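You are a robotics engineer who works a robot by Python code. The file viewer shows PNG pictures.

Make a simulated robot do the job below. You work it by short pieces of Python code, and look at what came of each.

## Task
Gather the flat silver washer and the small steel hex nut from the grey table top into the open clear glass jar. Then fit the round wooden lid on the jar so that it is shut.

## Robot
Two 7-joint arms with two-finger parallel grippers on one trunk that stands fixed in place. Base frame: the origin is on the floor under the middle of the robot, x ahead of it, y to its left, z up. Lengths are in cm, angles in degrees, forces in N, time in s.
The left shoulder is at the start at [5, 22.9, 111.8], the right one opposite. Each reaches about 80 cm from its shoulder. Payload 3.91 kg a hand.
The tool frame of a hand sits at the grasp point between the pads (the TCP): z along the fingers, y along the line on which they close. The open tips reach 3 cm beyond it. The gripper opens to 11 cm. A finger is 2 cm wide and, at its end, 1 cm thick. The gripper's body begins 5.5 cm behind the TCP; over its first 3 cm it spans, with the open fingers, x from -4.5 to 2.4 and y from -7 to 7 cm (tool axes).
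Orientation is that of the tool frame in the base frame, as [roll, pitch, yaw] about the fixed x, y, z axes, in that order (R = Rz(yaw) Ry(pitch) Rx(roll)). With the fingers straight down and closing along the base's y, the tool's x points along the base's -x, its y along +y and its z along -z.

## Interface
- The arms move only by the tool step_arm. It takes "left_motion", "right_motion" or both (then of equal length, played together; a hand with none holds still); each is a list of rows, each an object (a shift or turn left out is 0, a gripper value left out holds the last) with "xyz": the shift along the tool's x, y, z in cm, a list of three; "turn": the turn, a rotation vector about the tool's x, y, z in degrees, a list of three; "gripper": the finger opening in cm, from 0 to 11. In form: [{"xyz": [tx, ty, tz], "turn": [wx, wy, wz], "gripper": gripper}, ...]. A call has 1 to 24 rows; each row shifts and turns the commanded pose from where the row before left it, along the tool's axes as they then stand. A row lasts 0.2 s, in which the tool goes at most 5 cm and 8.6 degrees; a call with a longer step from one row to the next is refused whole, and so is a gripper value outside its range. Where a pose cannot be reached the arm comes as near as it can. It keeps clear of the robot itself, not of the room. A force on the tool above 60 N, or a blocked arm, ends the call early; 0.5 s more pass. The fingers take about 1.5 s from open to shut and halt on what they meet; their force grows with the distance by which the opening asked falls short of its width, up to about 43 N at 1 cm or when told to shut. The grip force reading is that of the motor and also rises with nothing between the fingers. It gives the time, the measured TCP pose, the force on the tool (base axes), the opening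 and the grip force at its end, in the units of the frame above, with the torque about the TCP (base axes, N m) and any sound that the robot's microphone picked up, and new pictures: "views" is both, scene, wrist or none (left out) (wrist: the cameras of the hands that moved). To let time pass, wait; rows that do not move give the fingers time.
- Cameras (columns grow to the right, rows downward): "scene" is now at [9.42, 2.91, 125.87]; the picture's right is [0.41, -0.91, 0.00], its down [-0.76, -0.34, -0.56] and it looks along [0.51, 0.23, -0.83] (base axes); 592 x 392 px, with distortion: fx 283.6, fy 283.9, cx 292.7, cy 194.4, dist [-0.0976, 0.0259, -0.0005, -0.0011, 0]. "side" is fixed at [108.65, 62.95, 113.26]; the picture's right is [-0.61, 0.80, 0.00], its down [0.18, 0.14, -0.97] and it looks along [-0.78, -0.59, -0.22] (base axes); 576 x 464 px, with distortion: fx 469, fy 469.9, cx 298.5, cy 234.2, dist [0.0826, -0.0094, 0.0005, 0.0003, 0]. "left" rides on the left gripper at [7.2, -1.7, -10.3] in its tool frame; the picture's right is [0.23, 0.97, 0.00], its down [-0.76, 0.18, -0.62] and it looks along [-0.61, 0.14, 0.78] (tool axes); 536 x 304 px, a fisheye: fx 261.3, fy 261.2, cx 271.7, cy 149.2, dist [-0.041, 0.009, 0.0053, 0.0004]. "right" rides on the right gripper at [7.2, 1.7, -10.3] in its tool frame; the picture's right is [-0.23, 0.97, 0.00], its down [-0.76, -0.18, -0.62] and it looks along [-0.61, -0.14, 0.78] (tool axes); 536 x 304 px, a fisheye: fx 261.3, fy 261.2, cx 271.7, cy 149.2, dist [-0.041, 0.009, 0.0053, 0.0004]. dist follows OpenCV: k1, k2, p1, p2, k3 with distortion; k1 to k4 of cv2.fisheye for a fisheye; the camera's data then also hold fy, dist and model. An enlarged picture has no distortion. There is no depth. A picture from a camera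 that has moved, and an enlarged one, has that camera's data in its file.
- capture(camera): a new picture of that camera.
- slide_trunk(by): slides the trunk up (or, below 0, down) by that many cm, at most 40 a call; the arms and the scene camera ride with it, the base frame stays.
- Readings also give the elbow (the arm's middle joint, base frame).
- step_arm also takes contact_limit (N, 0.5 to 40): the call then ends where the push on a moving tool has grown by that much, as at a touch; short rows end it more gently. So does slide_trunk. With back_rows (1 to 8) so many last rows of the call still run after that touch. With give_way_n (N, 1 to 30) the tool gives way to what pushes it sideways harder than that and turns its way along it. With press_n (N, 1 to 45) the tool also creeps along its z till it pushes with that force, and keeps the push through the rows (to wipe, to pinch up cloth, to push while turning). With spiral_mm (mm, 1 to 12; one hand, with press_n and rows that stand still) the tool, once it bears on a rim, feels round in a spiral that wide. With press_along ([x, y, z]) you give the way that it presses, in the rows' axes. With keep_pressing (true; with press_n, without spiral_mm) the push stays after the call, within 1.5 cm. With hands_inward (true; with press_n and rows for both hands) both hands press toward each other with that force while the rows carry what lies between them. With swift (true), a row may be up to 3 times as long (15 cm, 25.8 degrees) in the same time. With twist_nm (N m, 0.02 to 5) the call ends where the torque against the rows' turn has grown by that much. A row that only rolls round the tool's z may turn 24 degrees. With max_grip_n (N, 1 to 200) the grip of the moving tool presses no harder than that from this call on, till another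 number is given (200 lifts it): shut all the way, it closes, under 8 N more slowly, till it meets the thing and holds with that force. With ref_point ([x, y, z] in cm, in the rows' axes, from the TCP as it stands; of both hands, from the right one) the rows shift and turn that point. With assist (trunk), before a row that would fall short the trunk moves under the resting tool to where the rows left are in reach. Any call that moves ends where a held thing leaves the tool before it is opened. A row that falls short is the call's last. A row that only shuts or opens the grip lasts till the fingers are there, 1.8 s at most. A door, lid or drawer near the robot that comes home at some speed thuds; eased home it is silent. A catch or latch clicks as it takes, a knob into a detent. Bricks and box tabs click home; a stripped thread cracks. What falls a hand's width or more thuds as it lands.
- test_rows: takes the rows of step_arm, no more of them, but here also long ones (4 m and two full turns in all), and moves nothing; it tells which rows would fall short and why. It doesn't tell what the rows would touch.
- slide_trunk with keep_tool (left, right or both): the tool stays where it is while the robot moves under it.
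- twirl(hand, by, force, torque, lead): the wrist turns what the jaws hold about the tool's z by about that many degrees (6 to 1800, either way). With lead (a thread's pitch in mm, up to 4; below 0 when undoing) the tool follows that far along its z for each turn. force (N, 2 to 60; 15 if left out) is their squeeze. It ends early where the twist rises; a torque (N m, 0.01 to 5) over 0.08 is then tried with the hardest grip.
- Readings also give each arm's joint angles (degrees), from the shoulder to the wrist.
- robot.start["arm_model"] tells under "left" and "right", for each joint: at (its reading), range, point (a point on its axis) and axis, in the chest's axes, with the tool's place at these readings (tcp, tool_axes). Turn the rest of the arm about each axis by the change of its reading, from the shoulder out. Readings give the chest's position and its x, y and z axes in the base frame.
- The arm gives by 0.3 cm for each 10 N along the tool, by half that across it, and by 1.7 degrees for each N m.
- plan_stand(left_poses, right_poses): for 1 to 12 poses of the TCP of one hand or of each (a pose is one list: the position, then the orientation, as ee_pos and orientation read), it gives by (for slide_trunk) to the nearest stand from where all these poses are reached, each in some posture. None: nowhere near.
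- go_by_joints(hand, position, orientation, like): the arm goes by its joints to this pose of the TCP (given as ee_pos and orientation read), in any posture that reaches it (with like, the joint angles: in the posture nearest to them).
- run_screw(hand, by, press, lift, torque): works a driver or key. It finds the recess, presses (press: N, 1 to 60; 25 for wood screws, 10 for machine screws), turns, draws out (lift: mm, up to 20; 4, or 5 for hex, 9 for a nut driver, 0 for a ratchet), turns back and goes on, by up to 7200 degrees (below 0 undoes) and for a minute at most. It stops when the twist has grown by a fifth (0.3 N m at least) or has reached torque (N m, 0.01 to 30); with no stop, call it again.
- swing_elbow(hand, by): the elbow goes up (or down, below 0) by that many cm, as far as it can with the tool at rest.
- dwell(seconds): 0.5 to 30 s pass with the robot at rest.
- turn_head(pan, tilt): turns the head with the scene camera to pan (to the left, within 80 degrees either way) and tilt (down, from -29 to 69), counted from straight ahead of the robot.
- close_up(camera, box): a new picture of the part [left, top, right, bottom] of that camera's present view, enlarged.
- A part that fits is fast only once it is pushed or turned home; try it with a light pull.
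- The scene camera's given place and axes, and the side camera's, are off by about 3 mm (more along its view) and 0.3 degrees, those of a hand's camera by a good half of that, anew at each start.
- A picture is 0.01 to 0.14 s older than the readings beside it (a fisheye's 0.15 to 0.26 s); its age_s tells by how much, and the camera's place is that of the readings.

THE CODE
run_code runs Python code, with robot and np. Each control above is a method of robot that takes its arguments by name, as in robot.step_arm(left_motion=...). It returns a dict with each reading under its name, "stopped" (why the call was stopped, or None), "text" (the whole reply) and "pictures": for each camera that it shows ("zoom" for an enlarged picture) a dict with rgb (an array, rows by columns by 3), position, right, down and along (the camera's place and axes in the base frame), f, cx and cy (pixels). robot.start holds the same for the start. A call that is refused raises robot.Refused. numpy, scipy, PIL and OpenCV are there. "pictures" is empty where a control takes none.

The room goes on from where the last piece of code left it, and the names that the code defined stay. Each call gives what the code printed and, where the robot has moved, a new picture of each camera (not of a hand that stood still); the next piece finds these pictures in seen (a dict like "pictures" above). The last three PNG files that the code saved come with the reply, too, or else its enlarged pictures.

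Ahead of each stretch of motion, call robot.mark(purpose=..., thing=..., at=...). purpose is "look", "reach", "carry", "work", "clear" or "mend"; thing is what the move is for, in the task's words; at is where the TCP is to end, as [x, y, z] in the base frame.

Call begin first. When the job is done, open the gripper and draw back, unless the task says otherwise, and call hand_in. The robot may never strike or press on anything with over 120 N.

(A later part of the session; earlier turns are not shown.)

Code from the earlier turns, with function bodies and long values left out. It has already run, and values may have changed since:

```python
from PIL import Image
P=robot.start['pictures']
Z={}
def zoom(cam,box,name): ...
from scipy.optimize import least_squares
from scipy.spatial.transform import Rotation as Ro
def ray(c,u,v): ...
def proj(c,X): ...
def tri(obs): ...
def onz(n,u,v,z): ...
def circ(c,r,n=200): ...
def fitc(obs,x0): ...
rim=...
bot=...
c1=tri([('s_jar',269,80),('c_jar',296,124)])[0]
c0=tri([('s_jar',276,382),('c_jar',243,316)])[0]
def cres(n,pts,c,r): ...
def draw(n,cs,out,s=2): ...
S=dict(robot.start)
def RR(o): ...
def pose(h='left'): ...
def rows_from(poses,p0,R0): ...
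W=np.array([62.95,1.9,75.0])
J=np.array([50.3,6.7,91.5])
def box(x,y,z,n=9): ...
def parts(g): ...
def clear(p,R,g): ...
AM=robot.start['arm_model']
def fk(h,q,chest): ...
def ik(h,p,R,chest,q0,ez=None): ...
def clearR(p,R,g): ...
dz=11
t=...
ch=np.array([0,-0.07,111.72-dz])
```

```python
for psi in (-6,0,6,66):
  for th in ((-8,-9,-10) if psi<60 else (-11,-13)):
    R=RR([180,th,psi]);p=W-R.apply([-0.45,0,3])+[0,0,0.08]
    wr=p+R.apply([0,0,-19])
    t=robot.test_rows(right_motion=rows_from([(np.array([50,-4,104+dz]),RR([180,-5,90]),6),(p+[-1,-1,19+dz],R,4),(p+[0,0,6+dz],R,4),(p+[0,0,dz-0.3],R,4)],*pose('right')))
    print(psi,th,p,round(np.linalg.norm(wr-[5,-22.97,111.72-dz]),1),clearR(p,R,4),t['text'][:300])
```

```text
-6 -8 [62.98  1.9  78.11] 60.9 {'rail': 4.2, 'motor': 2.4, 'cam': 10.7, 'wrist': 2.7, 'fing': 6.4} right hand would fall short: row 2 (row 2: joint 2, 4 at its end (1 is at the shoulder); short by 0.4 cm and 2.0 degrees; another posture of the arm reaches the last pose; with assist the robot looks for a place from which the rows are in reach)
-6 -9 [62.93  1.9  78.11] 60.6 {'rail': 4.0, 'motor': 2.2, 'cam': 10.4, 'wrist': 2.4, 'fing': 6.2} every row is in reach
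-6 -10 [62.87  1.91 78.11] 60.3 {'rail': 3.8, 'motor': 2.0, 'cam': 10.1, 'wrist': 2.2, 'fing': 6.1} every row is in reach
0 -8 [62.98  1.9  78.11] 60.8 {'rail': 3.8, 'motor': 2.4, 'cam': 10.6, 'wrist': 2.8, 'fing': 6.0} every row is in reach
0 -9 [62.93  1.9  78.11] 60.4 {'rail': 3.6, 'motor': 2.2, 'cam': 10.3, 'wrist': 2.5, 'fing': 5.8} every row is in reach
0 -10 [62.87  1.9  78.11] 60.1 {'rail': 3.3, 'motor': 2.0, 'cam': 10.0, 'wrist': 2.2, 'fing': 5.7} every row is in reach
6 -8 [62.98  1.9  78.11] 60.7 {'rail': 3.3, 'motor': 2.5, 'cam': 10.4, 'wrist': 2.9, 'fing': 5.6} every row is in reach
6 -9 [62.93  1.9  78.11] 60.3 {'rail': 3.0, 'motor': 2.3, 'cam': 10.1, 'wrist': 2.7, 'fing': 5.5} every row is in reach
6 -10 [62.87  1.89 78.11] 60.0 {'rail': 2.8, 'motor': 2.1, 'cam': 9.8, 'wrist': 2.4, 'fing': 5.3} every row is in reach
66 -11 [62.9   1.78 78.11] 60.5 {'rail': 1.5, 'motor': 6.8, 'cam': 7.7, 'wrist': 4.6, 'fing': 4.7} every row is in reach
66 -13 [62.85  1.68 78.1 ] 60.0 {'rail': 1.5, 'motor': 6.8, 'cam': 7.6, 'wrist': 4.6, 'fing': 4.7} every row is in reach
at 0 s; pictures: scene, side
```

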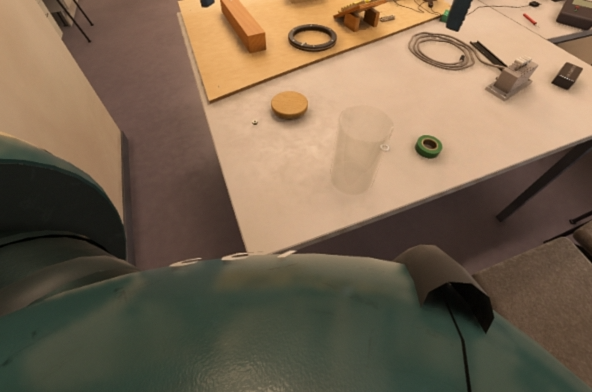

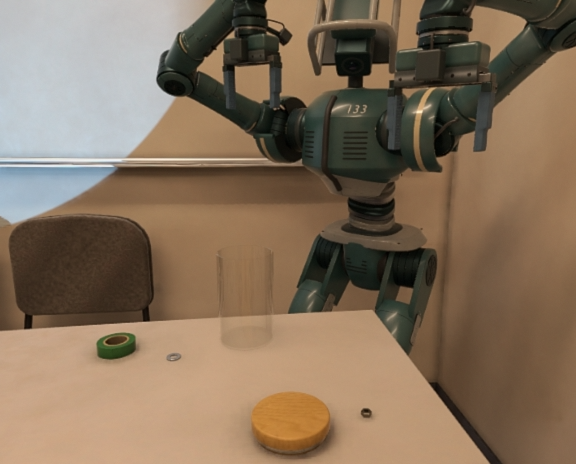

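```python
from math import comb
def upd(r,show=True):
    S.update({k:v for k,v in r.items() if k!='pictures'})
    if show:print(r['text'])
    return r
def ease(n,a=0.2):
    t=(np.arange(n)+0.5)/n;v=np.minimum(1,np.minimum(t,1-t)/a);return np.cumsum(v)/v.sum()
def bez(cp,s):
    cp=np.array(cp,float);k=len(cp)-1;u=np.linspace(0,1,400)
    C=sum(comb(k,i)*((1-u)**(k-i)*u**i)[:,None]*cp[i] for i in range(k+1))
    l=np.r_[0,np.cumsum(np.linalg.norm(np.diff(C,axis=0),axis=1))];l/=max(l[-1],1e-9)
    return np.array([np.interp(s,l,C[:,i]) for i in range(3)]).T
def eul(h):
    o=np.array(S[h+'_orientation'],float);o[0]%=360
    if o[2]<-90:o[2]+=360
    return o
def path(h,cp,o1,n,g1=None,a=0.2,rspan=(0,1),gspan=(0,1)):
    p0,R0=pose(h);o0=eul(h);s=ease(n,a);Pp=bez([p0]+list(cp),s);g0=S[h+'_finger_gap'];out=[]
    for i in range(n):
        u=np.clip((s[i]-rspan[0])/(rspan[1]-rspan[0]),0,1);w=np.clip((s[i]-gspan[0])/(gspan[1]-gspan[0]),0,1)
        out.append((Pp[i],RR(o0+(np.array(o1)-o0)*u),None if (g1 is None or w==0) else float(np.clip(g0+(g1-g0)*w,0,11))))
    return out
def go(h,ps,show=True,**k):
    return upd(robot.step_arm(**{h+'_motion':rows_from(ps,*pose(h))},**k),show)
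def test(h,ps):
    rows=rows_from(ps,*pose(h));f=clearR if h=='right' else clear
    t=robot.test_rows(**{h+'_motion':rows})['text']
    print(t,'| max step',round(max(np.linalg.norm(r['xyz']) for r in rows),2),round(max(np.linalg.norm(r['turn']) for r in rows),2),'| jar clearance',[min(f(p,R,g or S[h+'_finger_gap']).values()) for p,R,g in ps])
    return t.startswith('every')
oW=[180,-10,8];RW=RR(oW);pW=W-RW.apply([-0.45,0,3])+[0,0,0.08]
robot.mark(purpose='reach',thing='flat silver washer',at=pW.tolist())
upd(robot.slide_trunk(by=-11))
ps=path('right',[[50,-4,108],[62,1,104],pW+[0,0,13]],oW,24,4.0,a=0.13)
if test('right',ps): go('right',ps)
```

```text
t: 1.9
left_ee_pos: [44.0, 37.25, 101.82]
left_orientation: [-180.0, 0.0, 180.0]
left_ft_force: [0.2, 0.6, 0.5]
left_ft_torque: [0.04, -0.03, 0.0]
left_finger_gap: 10.98
left_gripper_force: 0.0
left_joint angles: [-25.1, 129.7, 32.9, 89.8, 125.3, -91.3, 20.2]
left_elbow: [15.41, 46.32, 118.69]
right_ee_pos: [34.78, -5.17, 108.3]
right_orientation: [-179.9, 0.1, 179.9]
right_ft_force: [0.1, -0.1, 0.6]
right_ft_torque: [-0.04, -0.03, 0.0]
right_finger_gap: 10.99
right_gripper_force: 0.1
right_joint angles: [114.2, 20.1, -68.0, 96.3, -61.4, 115.3, -92.7]
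right_elbow: [31.77, -31.79, 113.74]
trunk travel left (down, up): [-22.8, 27.5]
chest position: [0.07, -0.02, 100.86]
chest axes: [[1.0, 0.0, 0.0001], [0.0, 1.0, 0.0001], [-0.0001, -0.0001, 1.0]]
head pan, tilt: [24.2, 55.9]
every row is in reach | max step 1.79 8.25 | jar clearance [17.1, 16.4, 15.4, 14.5, 13.9, 13.5, 13.1, 12.8, 12.4, 12.1, 11.8, 11.1, 10.1, 9.1, 8.1, 7.0, 5.9, 5.1, 4.8, 5.1, 5.4, 5.7, 5.4, 5.1]
t: 7.2
left_ee_pos: [43.93, 37.29, 101.62]
left_orientation: [-180.0, 0.0, 180.0]
left_ft_force: [0.7, -0.8, -0.1]
left_ft_torque: [-0.01, -0.02, 0.05]
left_finger_gap: 10.98
left_gripper_force: 0.0
left_joint angles: [-25.2, 129.7, 32.9, 89.8, 125.3, -91.3, 20.2]
left_elbow: [15.41, 46.32, 118.69]
right_ee_pos: [63.01, 1.8, 91.05]
right_orientation: [179.7, -9.9, 8.2]
right_ft_force: [0.1, 1.0, 0.7]
right_ft_torque: [0.01, 0.01, -0.02]
right_finger_gap: 3.91
right_gripper_force: 0.1
right_joint angles: [104.8, -13.2, -115.4, 23.8, -62.7, 83.4, 26.4]
right_elbow: [34.16, -13.88, 107.42]
right joints allow a turn about the tool's z of: [150.0, -200.0]
trunk travel left (down, up): [-22.8, 27.5]
chest position: [-0.1, 0.03, 100.83]
chest axes: [[1.0, 0.0, 0.0], [0.0, 1.0, -0.0001], [0.0, 0.0001, 1.0]]
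head pan, tilt: [24.2, 55.9]
at 7 s; pictures: scene, right, left, side
```

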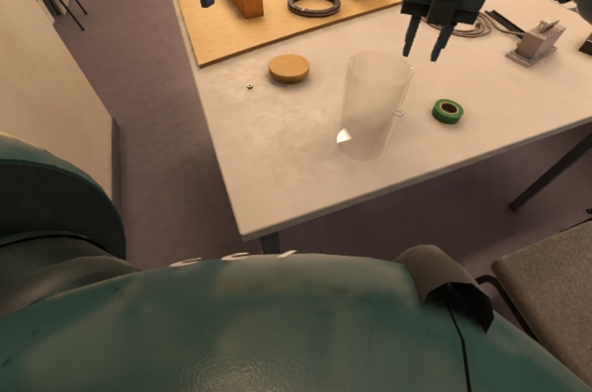

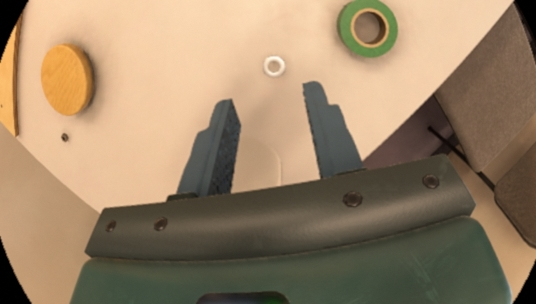

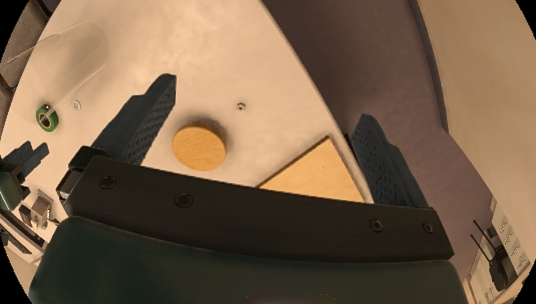

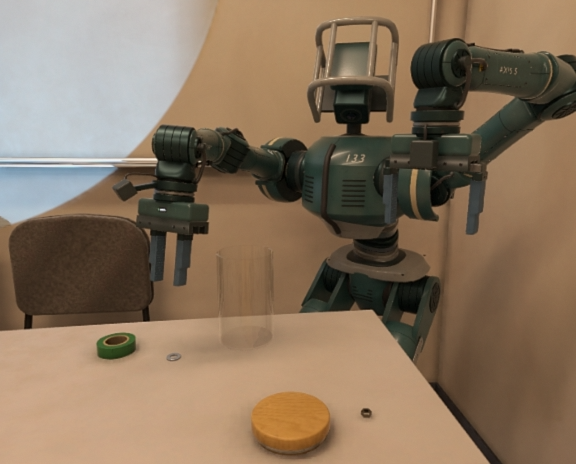

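```python
def zoom(cam,box,name,save=True):
    z=robot.close_up(camera=cam,box=box)['pictures']['zoom'];z['S']=dict(S);Z[name]=z
    if save:Image.fromarray(z['rgb']).save(name+'.png')
    return z
zoom('right',[205,30,335,160],'r_w2')
zoom('side',[110,225,290,370],'s_w2')
zoom('left',[160,75,270,185],'l_n2')
p,R=pose('right');g=S['right_finger_gap']
tips=p+R.apply([[x,y*g/2,3] for x in(1,-1) for y in(-1,1)])
print(proj(Z['r_w2'],np.r_[[W+[0,0,.25]],tips]));print(proj(Z['s_w2'],np.r_[[W+[0,0,.25]],tips]))
```

```text
[[294.59 194.79]
 [139.91 298.88]
 [393.59 243.89]
 [177.81 405.92]
 [412.95 359.14]]
[[207.65 417.42]
 [197.99 199.35]
 [140.79 186.52]
 [225.99 194.48]
 [169.41 182.05]]
at 7 s; pictures: r_w2.png, s_w2.png, l_n2.png
```

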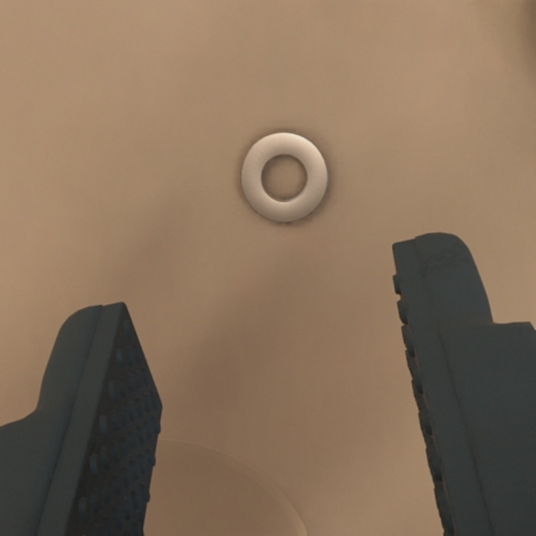

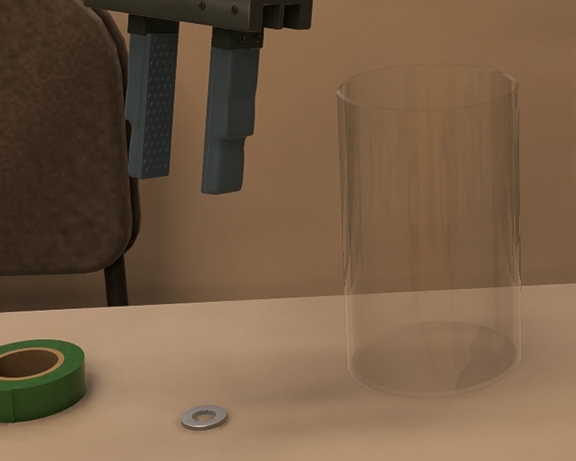

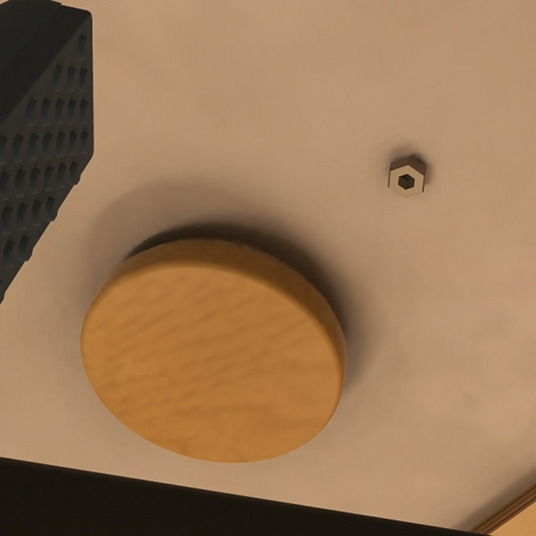

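```python
CAM={'s':0,'c':1,'l':2,'r':3}
def corr(n,off):
    c=dict(Z[n]);o=off[CAM[n[0]]];M=np.c_[c['right'],c['down'],c['along']]
    M2=M@Ro.from_rotvec(np.radians(o[3:])).as_matrix()
    c['position']=c['position']+M@o[:3];c['right'],c['down'],c['along']=M2.T;return c
for n in Z:
    if 'S' not in Z[n]:Z[n]['S']=dict(robot.start)
OBS={'w':[('s_w',261,218),('c_w',291,202),('l_w',380.5,388),('r_w',220.5,368.5),('r_w2',284,177.5)],
 'n':[('s_lid',472,245.5),('c_n',168,249.5),('l_n',352.5,190),('l_n2',406,182)],
 't':[('c_jar',526,194),('l_w',289,408),('r_w',100,449)]}
X0={'w':[62.95,1.9,75.25],'n':[57.6,35.5,75.6],'t':[67,-8,77]}
# finger tip corners: picture, hand, x sign, y sign, u, v
TIP=[('r_w2','right',1,-1,125,302),('r_w2','right',1,1,392,243),('r_w2','right',-1,-1,162,404),
 ('s_w2','right',1,-1,201.5,193),('s_w2','right',1,1,141,179),('s_w2','right',-1,1,168,175),
 ('l_n2','left',1,-1,91,9),('l_n2','left',-1,-1,94,154),('r_w','right',1,1,364,211),('r_w','right',-1,1,363,315)]
def bundle():
    global OFF,PT,TP
    ks=list(OBS)
    def f(x):
        off=x[:24].reshape(4,6);tp=x[24:27];X=x[27:].reshape(-1,3);r=[]
        for k,Xk in zip(ks,X):
            for n,u,v in OBS[k]:
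                c=corr(n,off);d=(Xk-c['position'])@c['along'];r+=list((proj(c,Xk)[0]-[u,v])*d/c['f']/(0.04+0.0007*d))
        for n,h,sx,sy,u,v in TIP:
            s=Z[n]['S'];Xk=np.array(s[h+'_ee_pos'])+RR(s[h+'_orientation']).apply([sx*tp[0],sy*(s[h+'_finger_gap']/2+tp[1]),tp[2]])
            c=corr(n,off);d=(Xk-c['position'])@c['along'];r+=list((proj(c,Xk)[0]-[u,v])*d/c['f']/(0.04+0.0007*d))
        sg=np.array([[.3,.3,.5,.3,.3,.3]]*2+[[.18,.18,.25,.18,.18,.18]]*2)
        return np.r_[r,(off/sg).ravel(),(tp-[1,0.05,3])/[.1,.1,.15]]
    s=least_squares(f,np.r_[np.zeros(24),1,0,3,np.ravel([X0[k] for k in ks])])
    OFF=s.x[:24].reshape(4,6);TP=s.x[24:27];PT=dict(zip(ks,s.x[27:].reshape(-1,3)))
    print(OFF,TP,PT,'\nres',s.fun[:-27].round(1))
bundle()
for n,h in(('r_w','right'),('r_w2','right'),('l_n','left'),('l_n2','left')):
    s=Z[n]['S'];Ri=RR(s[h+'_orientation']).inv();print(n,Ri.apply(Z[n]['position']-s[h+'_ee_pos']),Ri.apply(Z[n]['along']).round(4)*100)
```

```text
[[-0.06  0.04  0.08 -0.06  0.01 -0.15]
 [-0.05 -0.14 -0.07  0.22 -0.09  0.14]
 [ 0.06 -0.14  0.14 -0.09  0.05 -0.08]
 [ 0.11  0.01  0.26 -0.28 -0.02  0.05]] [0.94 0.08 2.81] {'w': array([63.18,  2.05, 75.26]), 'n': array([57.78, 35.62, 75.79]), 't': array([67.22, -7.89, 77.01])} 
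res [ 0.9  0.6 -0.2  0.2 -0.3  0.9 -0.3  0.1  0.3  0.3 -0.3 -0.1  0.1 -0.4
 -0.2  0.8  0.4 -1.   0.1  0.   0.1 -0.5  0.1  0.5 -0.2 -0.4  1.  -0.4
  0.2 -0.  -0.5 -0.3 -0.  -0.  -0.1 -0.1  0.2  0.4 -0.2 -0.7 -0.6 -0.2
 -0.4  0.4]
r_w [  7.17   1.74 -10.27] [-60.63 -13.98  78.29]
r_w2 [  7.2    1.65 -10.41] [-60.51 -14.33  78.31]
l_n [  7.35  -1.67 -10.46] [-60.69  14.18  78.2 ]
l_n2 [  7.12  -1.65 -10.43] [-60.66  14.2   78.22]
at 7 s; pictures: none, as the robot has not moved
```

```python
W=np.r_[PT['w'][:2],75.03]
pW=W-RW.apply([-0.45,0,2.9])+[0,0,0.08]
ps=path('right',[pW+[0,0,1.3]],oW,9,a=0.35)
if test('right',ps): go('right',ps)
print(pW)
zoom('right',[205,55,335,185],'r_w3')
zoom('side',[110,200,290,380],'s_w3')
zoom('side',[126,310,222,387],'s_w4')
print(proj(corr('r_w3',OFF),PT['w']))
```

```text
every row is in reach | max step 2.0 0.06 | jar clearance [4.9, 4.2, 3.3, 2.9, 2.6, 2.3, 2.3, 2.3, 2.3]
t: 9.3
left_ee_pos: [43.93, 37.28, 101.63]
left_orientation: [-180.0, 0.0, 180.0]
left_ft_force: [0.9, -0.8, 0.0]
left_ft_torque: [-0.01, 0.0, -0.03]
left_finger_gap: 10.98
left_gripper_force: 0.0
left_joint angles: [-25.2, 129.6, 32.9, 89.9, 125.3, -91.2, 20.2]
left_elbow: [15.41, 46.32, 118.69]
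right_ee_pos: [63.12, 2.03, 79.38]
right_orientation: [-179.8, -10.1, 7.8]
right_ft_force: [1.4, -0.7, -0.2]
right_ft_torque: [-0.01, 0.0, 0.02]
right_finger_gap: 3.91
right_gripper_force: 0.0
right_joint angles: [95.3, -12.3, -122.3, 28.6, -62.6, 70.5, 29.7]
right_elbow: [34.95, -14.63, 102.75]
right joints allow a turn about the tool's z of: [140.0, -200.0]
trunk travel left (down, up): [-22.8, 27.5]
chest position: [0.09, -0.11, 100.9]
chest axes: [[1.0, 0.0, 0.0], [0.0, 1.0, 0.0], [0.0, 0.0, 1.0]]
head pan, tilt: [24.2, 55.9]
[63.12  2.04 78.04]
[[281.68 215.61]]
at 9 s; pictures: scene, right, side, r_w3.png, s_w3.png, s_w4.png
```

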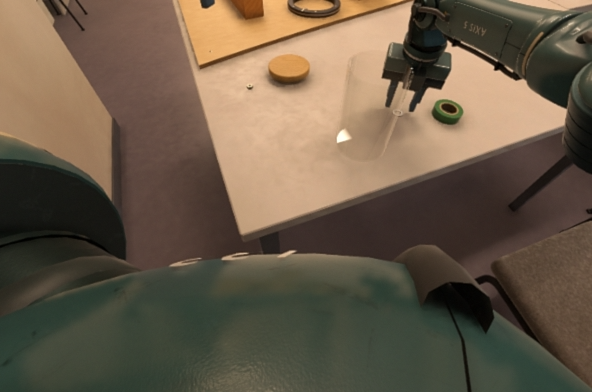

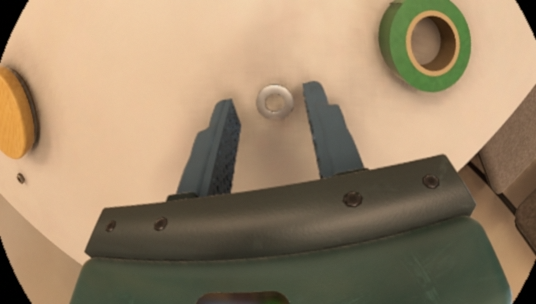

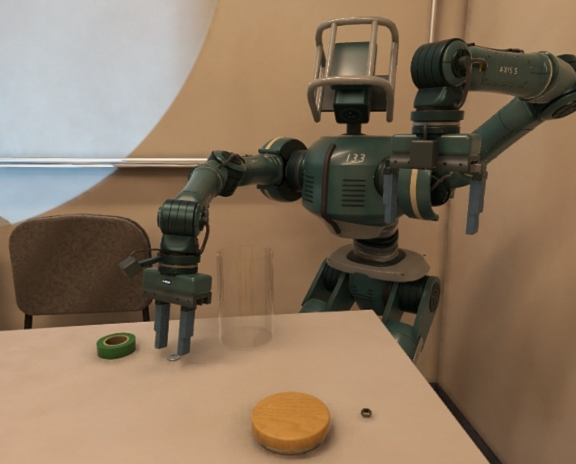

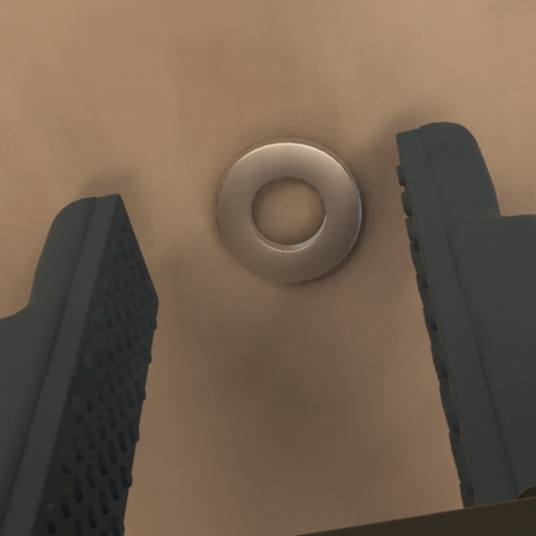

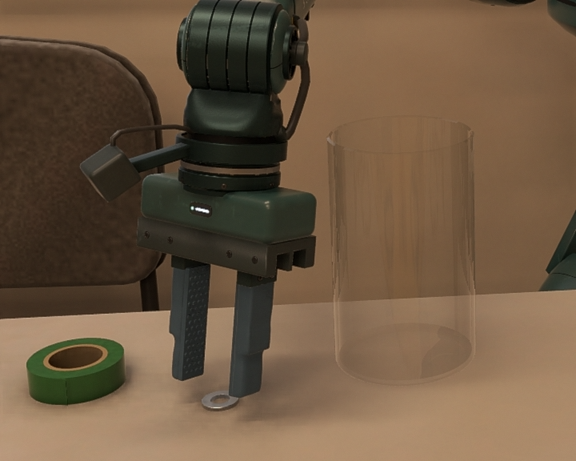

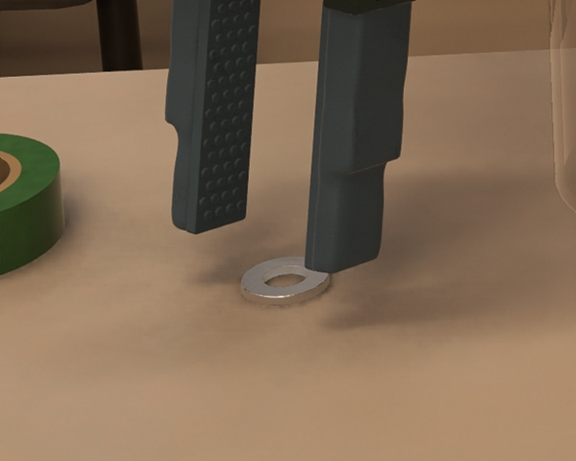

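```python
OBS['w']+=[('r_w3',288.5,212),('s_w4',285,277)]
TIP+=[('s_w4','right',1,1,195,233),('s_w4','right',-1,1,245,219),('s_w4','right',1,-1,305,268)]
bundle()
W=np.r_[PT['w'][:2],PT['w'][2]-0.25]
pW=W-RW.apply([-0.45,0,2.9])+[0,0,0.08];print(pW)
p,R=pose('right')
ps=[(np.r_[p[:2]+(pW-p)[:2]*min(1,(i+1)/3),z],RW,None) for i,z in enumerate(np.r_[79.1,78.8,78.55,78.4,np.arange(78.3,77.55,-0.07)])]
r=go('right',ps,contact_limit=2.5)
zoom('right',[205,55,335,185],'r_w5')
zoom('side',[126,310,222,387],'s_w5')
```

```text
[[-0.08  0.05  0.15 -0.05  0.   -0.16]
 [-0.03 -0.14 -0.11  0.22 -0.07  0.13]
 [ 0.06 -0.15  0.13 -0.1   0.02 -0.09]
 [ 0.11  0.01  0.22 -0.3  -0.05  0.09]] [0.94 0.09 2.81] {'w': array([63.21,  2.  , 75.28]), 'n': array([57.78, 35.6 , 75.81]), 't': array([67.22, -7.93, 77.04])} 
res [ 0.3  0.5 -0.1  0.2 -0.3  1.  -0.6  0.3  1.2 -0.1 -1.1  0.7  0.4  0.5
 -0.2 -0.1  0.  -0.3 -0.2  0.7  0.4 -1.   0.  -0.   0.1 -0.5  0.1  0.6
 -0.  -0.4  1.2 -0.5  0.3 -0.1 -0.5 -0.2 -0.1  0.1 -0.1  0.   0.2  0.4
 -0.1 -0.7 -0.6 -0.3 -0.4  0.3  0.2 -0.1 -0.  -0.5  0.1 -0.4]
[63.15  1.99 78.04]
t: 12.2
left_ee_pos: [43.93, 37.28, 101.62]
left_orientation: [-180.0, 0.0, 180.0]
left_ft_force: [0.6, -0.9, -0.5]
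left_ft_torque: [0.03, 0.01, -0.02]
left_finger_gap: 10.98
left_gripper_force: 0.1
left_joint angles: [-25.2, 129.6, 32.9, 89.9, 125.3, -91.3, 20.2]
left_elbow: [15.41, 46.32, 118.69]
right_ee_pos: [62.99, 2.05, 78.04]
right_orientation: [-179.9, -10.1, 7.9]
right_ft_force: [0.0, 0.2, 0.0]
right_ft_torque: [0.01, 0.01, -0.03]
right_finger_gap: 3.91
right_gripper_force: 0.0
right_joint angles: [93.8, -12.6, -122.6, 27.8, -63.1, 69.6, 29.5]
right_elbow: [35.01, -14.39, 101.63]
right joints allow a turn about the tool's z of: [140.0, -200.0]
trunk travel left (down, up): [-22.9, 27.4]
chest position: [0.09, -0.11, 100.9]
chest axes: [[1.0, 0.0, 0.0001], [0.0, 1.0, 0.0], [-0.0001, 0.0, 1.0]]
head pan, tilt: [24.2, 55.9]
stopped in row 12 (right hand): the force on the tool changed by as much as was asked; the commanded pose now lies on the row's line, as far along as the tool got
at 12 s; pictures: scene, right, side, r_w5.png, s_w5.png
```

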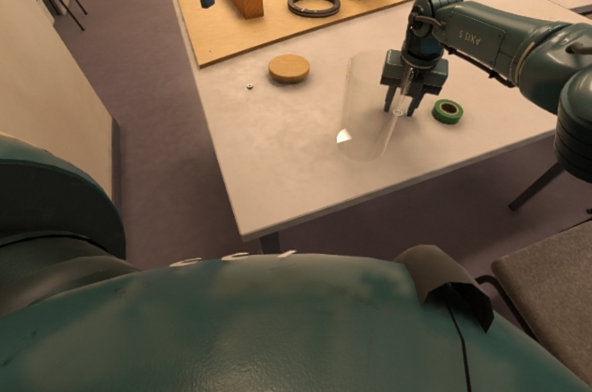

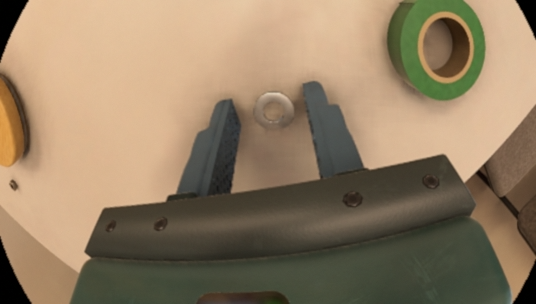

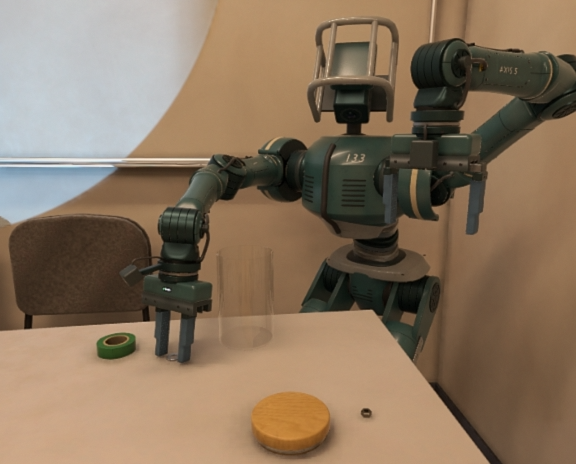

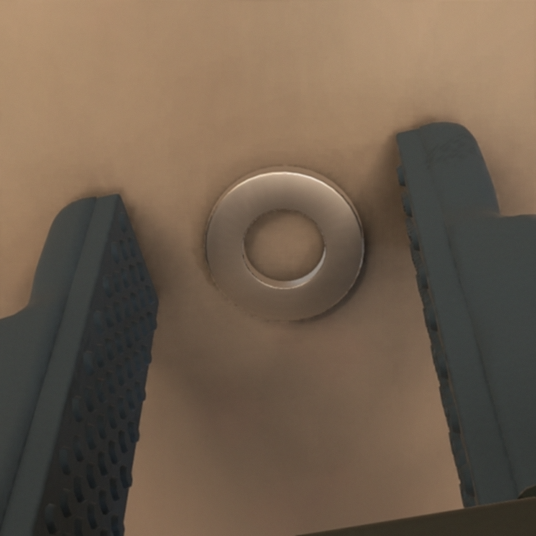

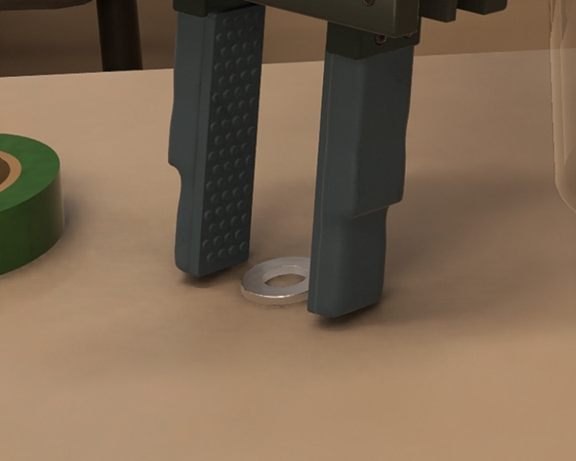

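```python
p,R=pose('right')
q=p+[0.2,0.0,-0.03]
r=go('right',[(q,R,3.3),(q,R,0),(q,R,0),(q,R,0)],max_grip_n=12)
zoom('right',[205,55,335,185],'r_w6')
zoom('side',[126,310,222,387],'s_w6')
```

```text
t: 14.0
left_ee_pos: [43.92, 37.28, 101.63]
left_orientation: [-180.0, 0.0, 180.0]
left_ft_force: [-0.1, 0.5, 0.0]
left_mean force: [-0.02, -0.09, 0.15]
left_ft_torque: [0.0, -0.01, -0.02]
left_finger_gap: 10.98
left_gripper_force: 0.1
left_joint angles: [-25.2, 129.6, 32.9, 89.9, 125.3, -91.2, 20.2]
left_elbow: [15.41, 46.32, 118.69]
right_ee_pos: [63.3, 2.07, 78.15]
right_orientation: [-179.9, -10.1, 7.9]
right_ft_force: [0.2, 1.4, 1.6]
right_mean force: [-0.14, 0.6, 2.28]
right_ft_torque: [0.0, 0.01, -0.05]
right_finger_gap: 2.28
right_gripper_force: 8.1
right_joint angles: [93.2, -13.5, -122.5, 25.6, -63.0, 70.2, 28.5]
right_elbow: [35.02, -13.97, 101.26]
right joints allow a turn about the tool's z of: [140.0, -200.0]
trunk travel left (down, up): [-22.9, 27.4]
chest position: [0.07, -0.11, 100.9]
chest axes: [[1.0, 0.0, 0.0002], [0.0, 1.0, -0.0001], [-0.0002, 0.0001, 1.0]]
head pan, tilt: [24.2, 55.9]
at 14 s; pictures: scene, right, side, r_w6.png, s_w6.png
```

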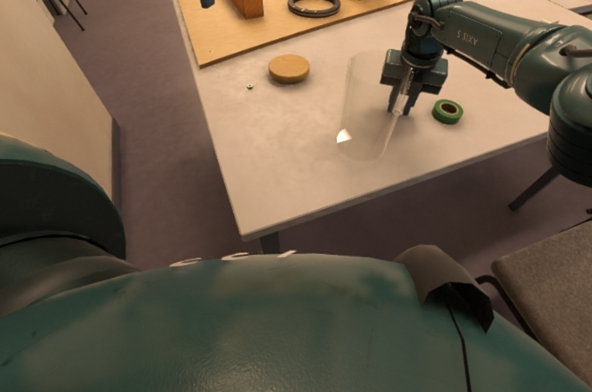

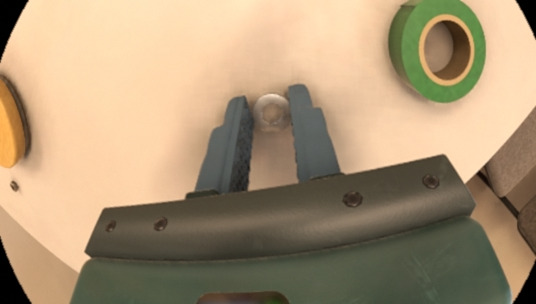

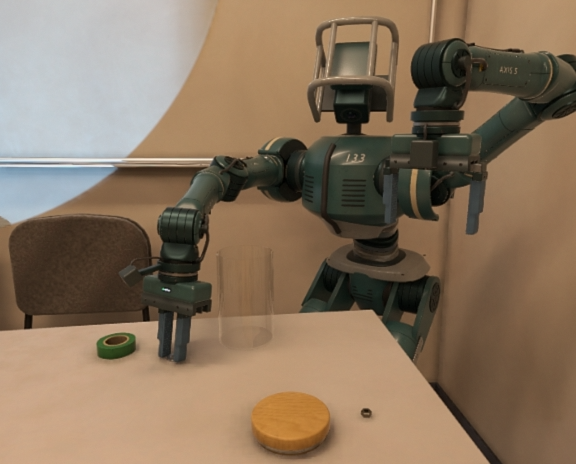

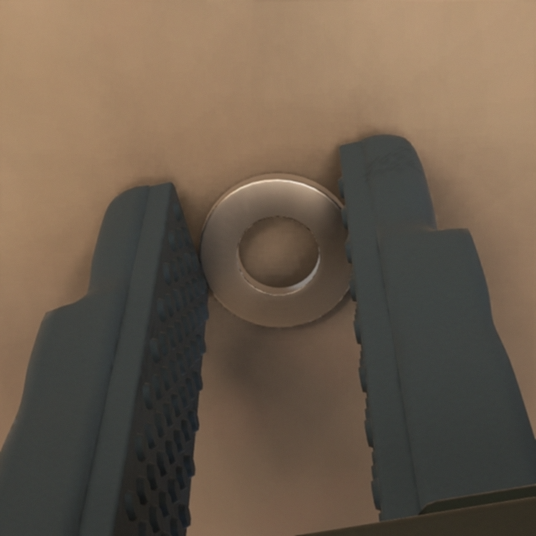

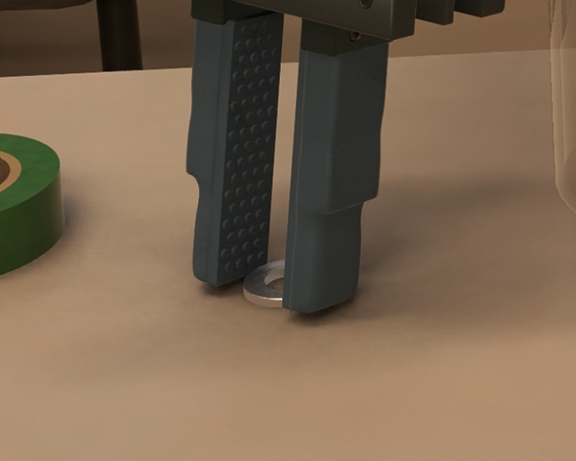

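```python
def onz(n,u,v,z):
    o,d=ray(corr(n,OFF),u,v);return o+d*(z-o[2])/d[2]
xr=fitc(rim,[*c1,5]);xb=fitc(bot,[*c0,5]);print(xr,xb)
J=np.r_[xr[0][:3]]
robot.mark(purpose='carry',thing='flat silver washer',at=[float(J[0]),float(J[1]),87.0])
p,R=pose('right')
ps=path('right',[p+[0,0,14],p+[0,0,21],[56,4.6,99],[J[0],J[1],97.0]],[180,0,8],22,a=0.3,rspan=(0.35,1))
if test('right',ps): go('right',ps)
zoom('right',[150,10,390,250],'r_j')
zoom('side',[185,170,305,290],'s_j2')
zoom('scene',[330,20,430,110],'c_j2')
```

```text
(array([50.67,  6.99, 91.54,  4.96]), array([ 0.08, -0.03,  0.05,  0.  , -0.04,  0.06,  0.02,  0.04, -0.07,
       -0.05, -0.04, -0.08,  0.03,  0.07])) (array([50.8 ,  7.  , 75.36,  4.96]), array([ 0.04,  0.01, -0.05, -0.08,  0.06,  0.03, -0.08, -0.01,  0.08,
       -0.  ]))
every row is in reach | max step 1.93 1.01 | jar clearance [2.3, 2.3, 2.3, 2.3, 2.3, 2.4, 2.6, 2.8, 3.4, 4.9, 5.5, 5.1, 4.2, 3.6, 3.3, 3.4, 3.3, 3.1, 2.8, 2.6, 2.5, 2.5]
t: 18.6
left_ee_pos: [43.93, 37.28, 101.62]
left_orientation: [-180.0, 0.0, 180.0]
left_ft_force: [-0.2, -0.7, 0.2]
left_ft_torque: [0.0, 0.0, 0.02]
left_finger_gap: 10.98
left_gripper_force: 0.1
left_joint angles: [-25.2, 129.7, 32.9, 89.9, 125.3, -91.3, 20.2]
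left_elbow: [15.41, 46.32, 118.69]
right_ee_pos: [50.74, 6.94, 96.84]
right_orientation: [-179.9, 0.0, 8.0]
right_ft_force: [0.0, 0.2, -0.6]
right_ft_torque: [-0.02, 0.0, 0.02]
right_finger_gap: 2.28
right_gripper_force: 7.9
right_joint angles: [121.2, -9.5, -116.4, 51.5, -46.8, 87.7, 44.6]
right_elbow: [31.46, -15.77, 115.7]
right joints allow a turn about the tool's z of: [140.0, -220.0]
trunk travel left (down, up): [-22.9, 27.4]
chest position: [0.09, -0.11, 100.86]
chest axes: [[1.0, 0.0, 0.0], [0.0, 1.0, 0.0], [0.0, 0.0, 1.0]]
head pan, tilt: [24.2, 55.9]
at 19 s; pictures: scene, right, side, r_j.png, s_j2.png, c_j2.png
```

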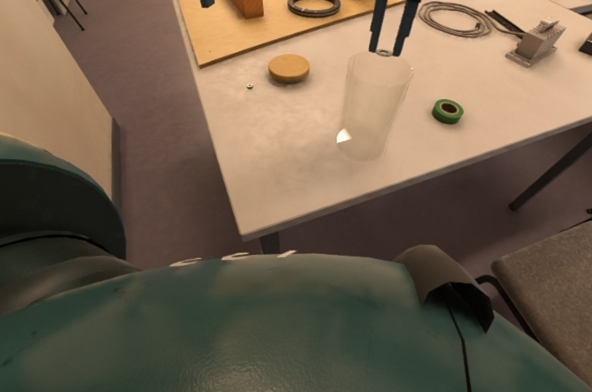

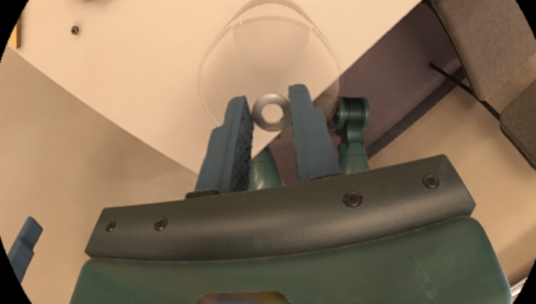

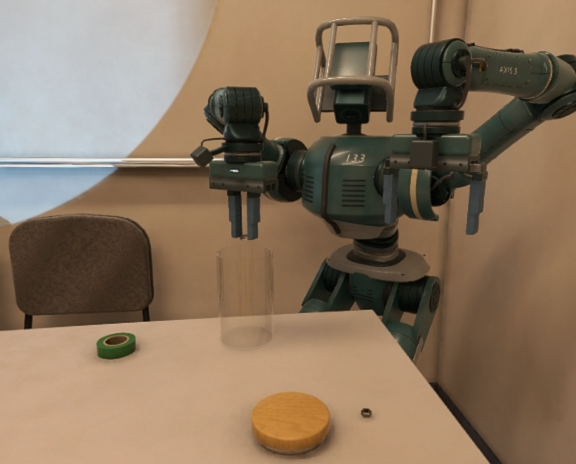

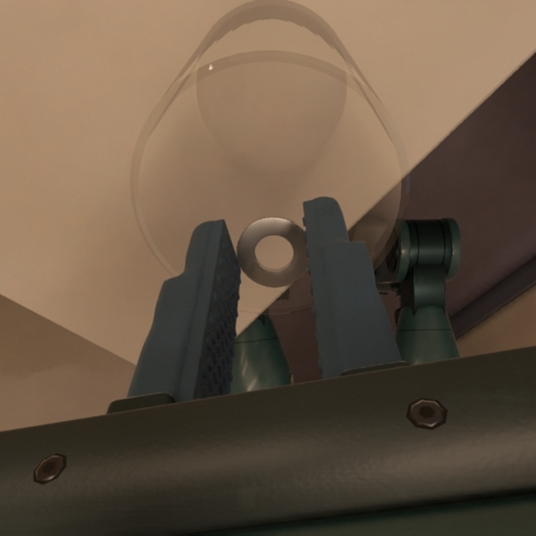

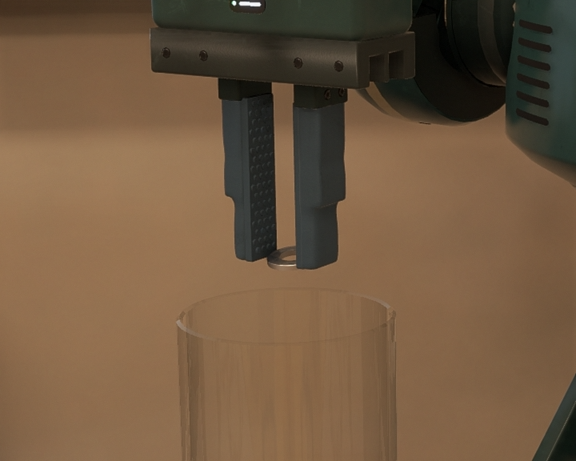

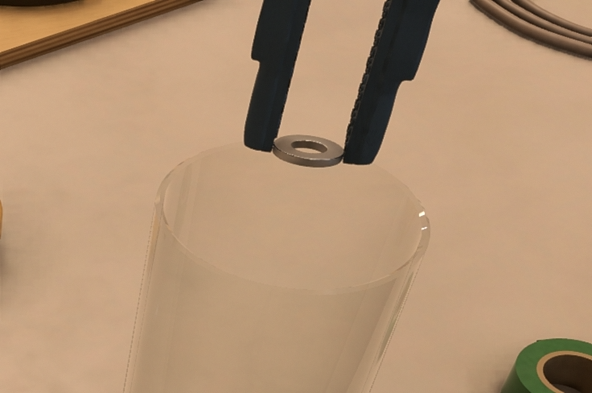

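```python
OBS['wh']=[('r_j',273.5,253.5),('s_j2',291,255.5),('c_j2',309,147)];X0['wh']=[50.3,6.9,94]
TIP+=[('s_j2','right',1,1,250,261),('s_j2','right',1,-1,296.5,267.5)]
bundle()
rim.update({'r_j':[(130.5,190),(270,50.5),(410,180),(160,283),(215,62)],'s_j2':[(176.5,324),(395.5,313),(285,288),(285,345)],'c_j2':[(155,204),(430.5,232),(310,295)]})
xr=fitc(rim,[*J,5]);print(xr)
J=xr[0][:3].copy()
draw('r_j',[(J,xr[0][3])],'a.png')
p,R=pose('right')
if np.linalg.norm(J[:2]-p[:2])<0.6:
    ps=path('right',[[J[0],J[1],J[2]-4.6]],[180,0,8],8,a=0.35)
    r=go('right',ps,show=False);print(r['stopped'],S['right_ee_pos'],S['right_ft_force'])
    if not r['stopped']:
        p,R=pose('right')
        r=go('right',[(p,R,3.4),(p,R,None),(p,R,None)])
zoom('side',[185,225,305,355],'s_j3')
```

```text
[[-0.07  0.06  0.15 -0.1   0.04  0.01]
 [-0.1  -0.23 -0.13  0.14 -0.02  0.11]
 [ 0.07 -0.14  0.11 -0.11  0.03 -0.09]
 [ 0.12  0.    0.22 -0.3  -0.05  0.09]] [0.94 0.09 2.82] {'w': array([63.21,  2.  , 75.27]), 'n': array([57.82, 35.61, 75.73]), 't': array([67.22, -7.93, 77.05]), 'wh': array([50.27,  6.97, 94.2 ])} 
res [ 0.3  0.4 -0.1  0.3 -0.3  1.  -0.6  0.2  1.2 -0.2 -1.1  0.7  0.4  0.4
 -0.1 -0.1  0.2 -0.3 -0.2  0.8  0.4 -1.  -0.   0.1  0.1 -0.5  0.1  0.7
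  0.5 -0.3  0.9 -0.  -0.2 -0.3 -0.2 -0.3  1.2 -0.4  0.2  0.  -0.8 -0.3
 -0.5  0.  -0.5 -0.   0.2  0.4 -0.2 -0.8 -0.6 -0.3 -0.4  0.3  0.2 -0.1
 -0.  -0.6  0.2 -0.5  0.5  0.5 -0.5  0.4]
(array([50.62,  7.07, 91.54,  4.98]), array([ 0.1 , -0.07, -0.06,  0.07, -0.14,  0.12,  0.06, -0.04, -0.01,
        0.  , -0.13, -0.04, -0.07,  0.02, -0.08, -0.11, -0.1 ,  0.55,
       -0.13,  0.13, -0.09, -0.09,  0.09, -0.08,  0.12,  0.02]))
None [50.7, 7.04, 87.13] [-0.3, 0.1, -1.0]
t: 21.6
left_ee_pos: [43.93, 37.28, 101.62]
left_orientation: [-180.0, 0.0, 180.0]
left_ft_force: [-0.5, 0.1, 0.1]
left_mean force: [-0.15, 0.17, -0.12]
left_ft_torque: [-0.02, 0.0, 0.0]
left_finger_gap: 10.98
left_gripper_force: 0.0
left_joint angles: [-25.2, 129.7, 32.9, 89.9, 125.3, -91.3, 20.2]
left_elbow: [15.41, 46.32, 118.69]
right_ee_pos: [50.7, 7.04, 87.12]
right_orientation: [-179.9, 0.0, 7.9]
right_ft_force: [-0.7, -0.4, -0.4]
right_mean force: [0.34, 0.01, 0.27]
right_ft_torque: [-0.01, 0.0, -0.02]
right_finger_gap: 3.36
right_gripper_force: 0.0
right_joint angles: [113.8, -8.3, -120.3, 60.0, -51.7, 75.9, 48.8]
right_elbow: [33.41, -16.87, 112.17]
right joints allow a turn about the tool's z of: [130.0, -220.0]
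trunk travel left (down, up): [-22.9, 27.4]
chest position: [0.09, -0.11, 100.86]
chest axes: [[1.0, 0.0, 0.0], [0.0, 1.0, 0.0], [0.0, 0.0, 1.0]]
head pan, tilt: [24.2, 55.9]
at 22 s; pictures: scene, right, side, a.png, s_j3.png
```

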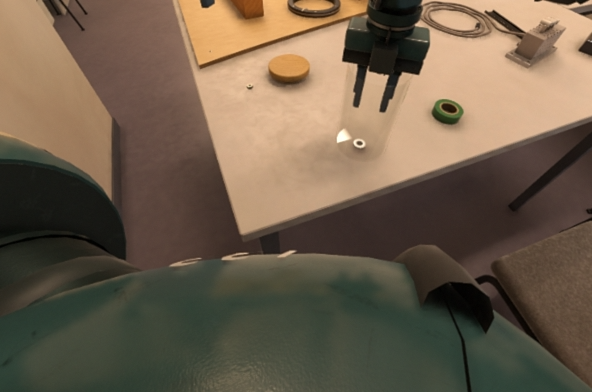

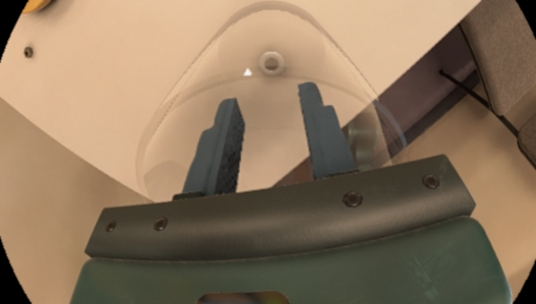

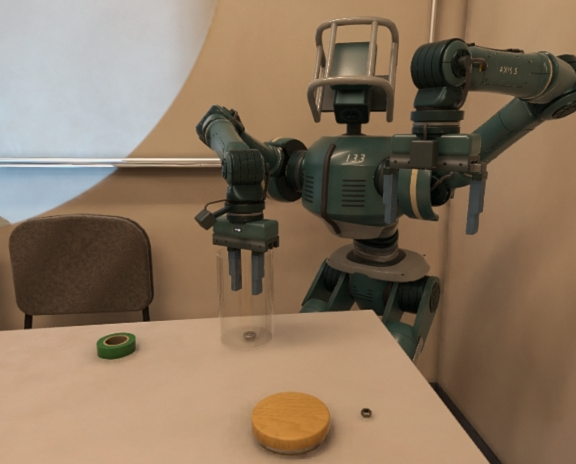

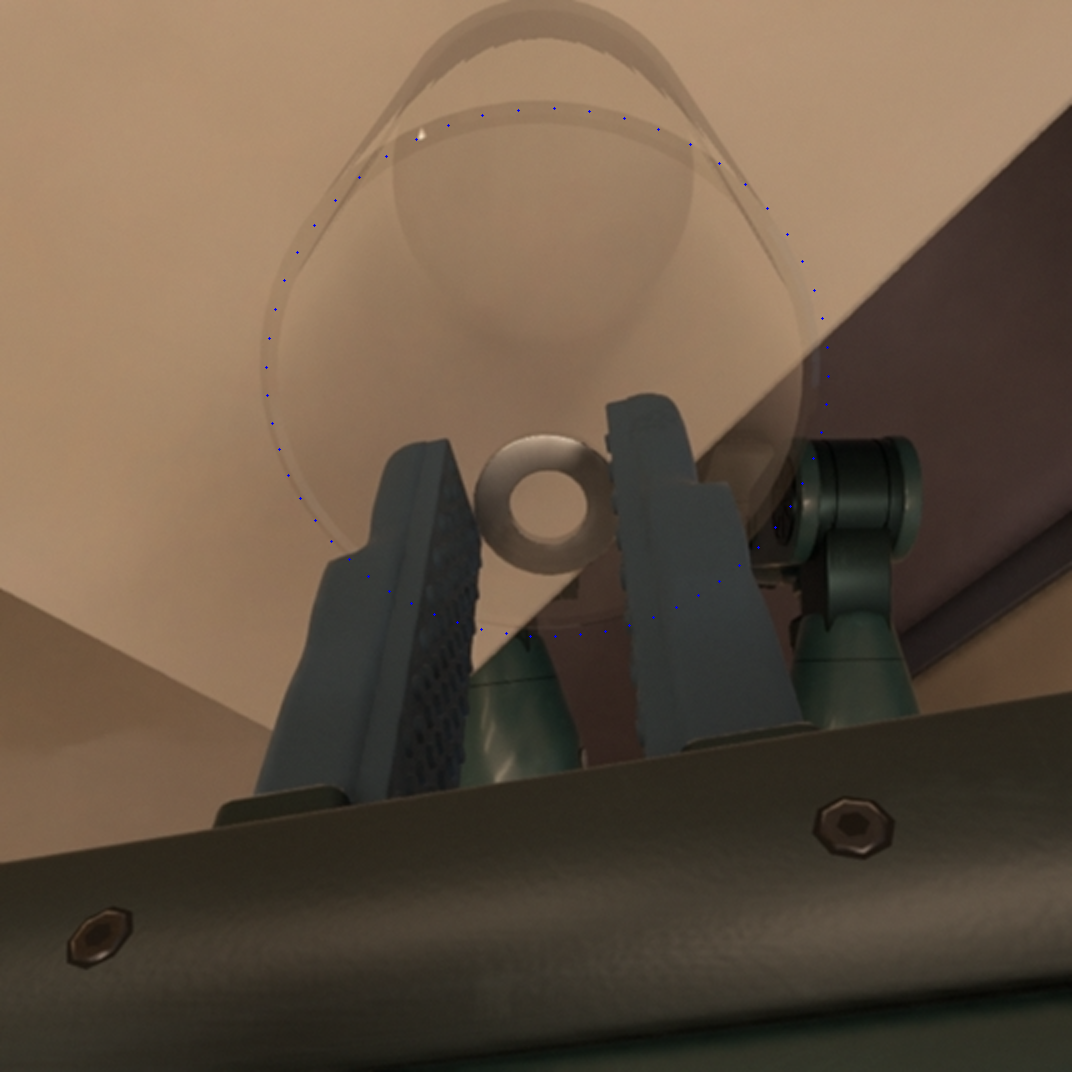

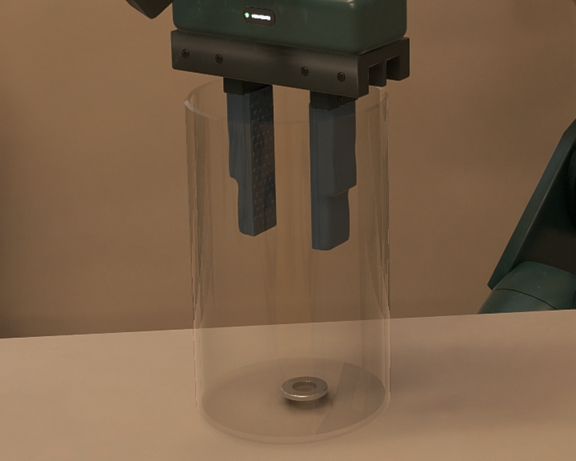

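```python
zoom('right',[120,0,424,304],'r_j2',save=False)
robot.mark(purpose='clear',thing='flat silver washer',at=[48,-18,101])
p,R=pose('right')
zs=[0.4,1.4,3.0,5.2,7.6]
pre=[(p+[0,0,z],R,None) for z in zs]
n=11;t=(np.arange(n)+.5)/n;v=np.minimum(1,(1-t)/0.4);s=np.cumsum(v)/v.sum()
Pp=bez([pre[-1][0],p+[0,0,14],[50,-3,101],[48,-18,101]],s)
ps=pre+[(Pp[i],RR([180,0,8-28*s[i]]),None) for i in range(n)]
if test('right',ps): go('right',ps)
zoom('left',[216,81,266,131],'l_n3')
zoom('side',[320,374,416,451],'s_n3')
```

```text
every row is in reach | max step 3.18 3.18 | jar clearance [0.0, 0.0, 0.0, 0.0, 0.2, 3.1, 4.9, 5.7, 6.5, 8.3, 10.6, 13.3, 15.5, 17.2, 18.2, 18.5]
t: 25.1
left_ee_pos: [43.93, 37.28, 101.64]
left_orientation: [-180.0, 0.0, 180.0]
left_ft_force: [0.3, -0.6, 0.5]
left_ft_torque: [-0.01, -0.01, -0.01]
left_finger_gap: 10.98
left_gripper_force: 0.0
left_joint angles: [-25.2, 129.6, 32.8, 90.0, 125.2, -91.2, 20.2]
left_elbow: [15.05, 45.88, 119.0]
right_ee_pos: [47.99, -17.83, 101.1]
right_orientation: [179.7, 0.0, -19.7]
right_ft_force: [-0.4, 0.1, 0.4]
right_ft_torque: [0.0, 0.0, 0.0]
right_finger_gap: 3.36
right_gripper_force: 0.1
right_joint angles: [136.3, 30.2, -124.1, 86.1, -51.2, 87.7, 62.7]
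right_elbow: [24.98, -37.19, 120.04]
right joints allow a turn about the tool's z of: [120.0, -240.0]
trunk travel left (down, up): [-22.9, 27.4]
chest position: [-0.03, -0.04, 100.82]
chest axes: [[1.0, 0.0, 0.0001], [0.0, 1.0, 0.0], [-0.0001, 0.0, 1.0]]
head pan, tilt: [24.2, 55.9]
at 25 s; pictures: scene, right, side, l_n3.png, s_n3.png
```

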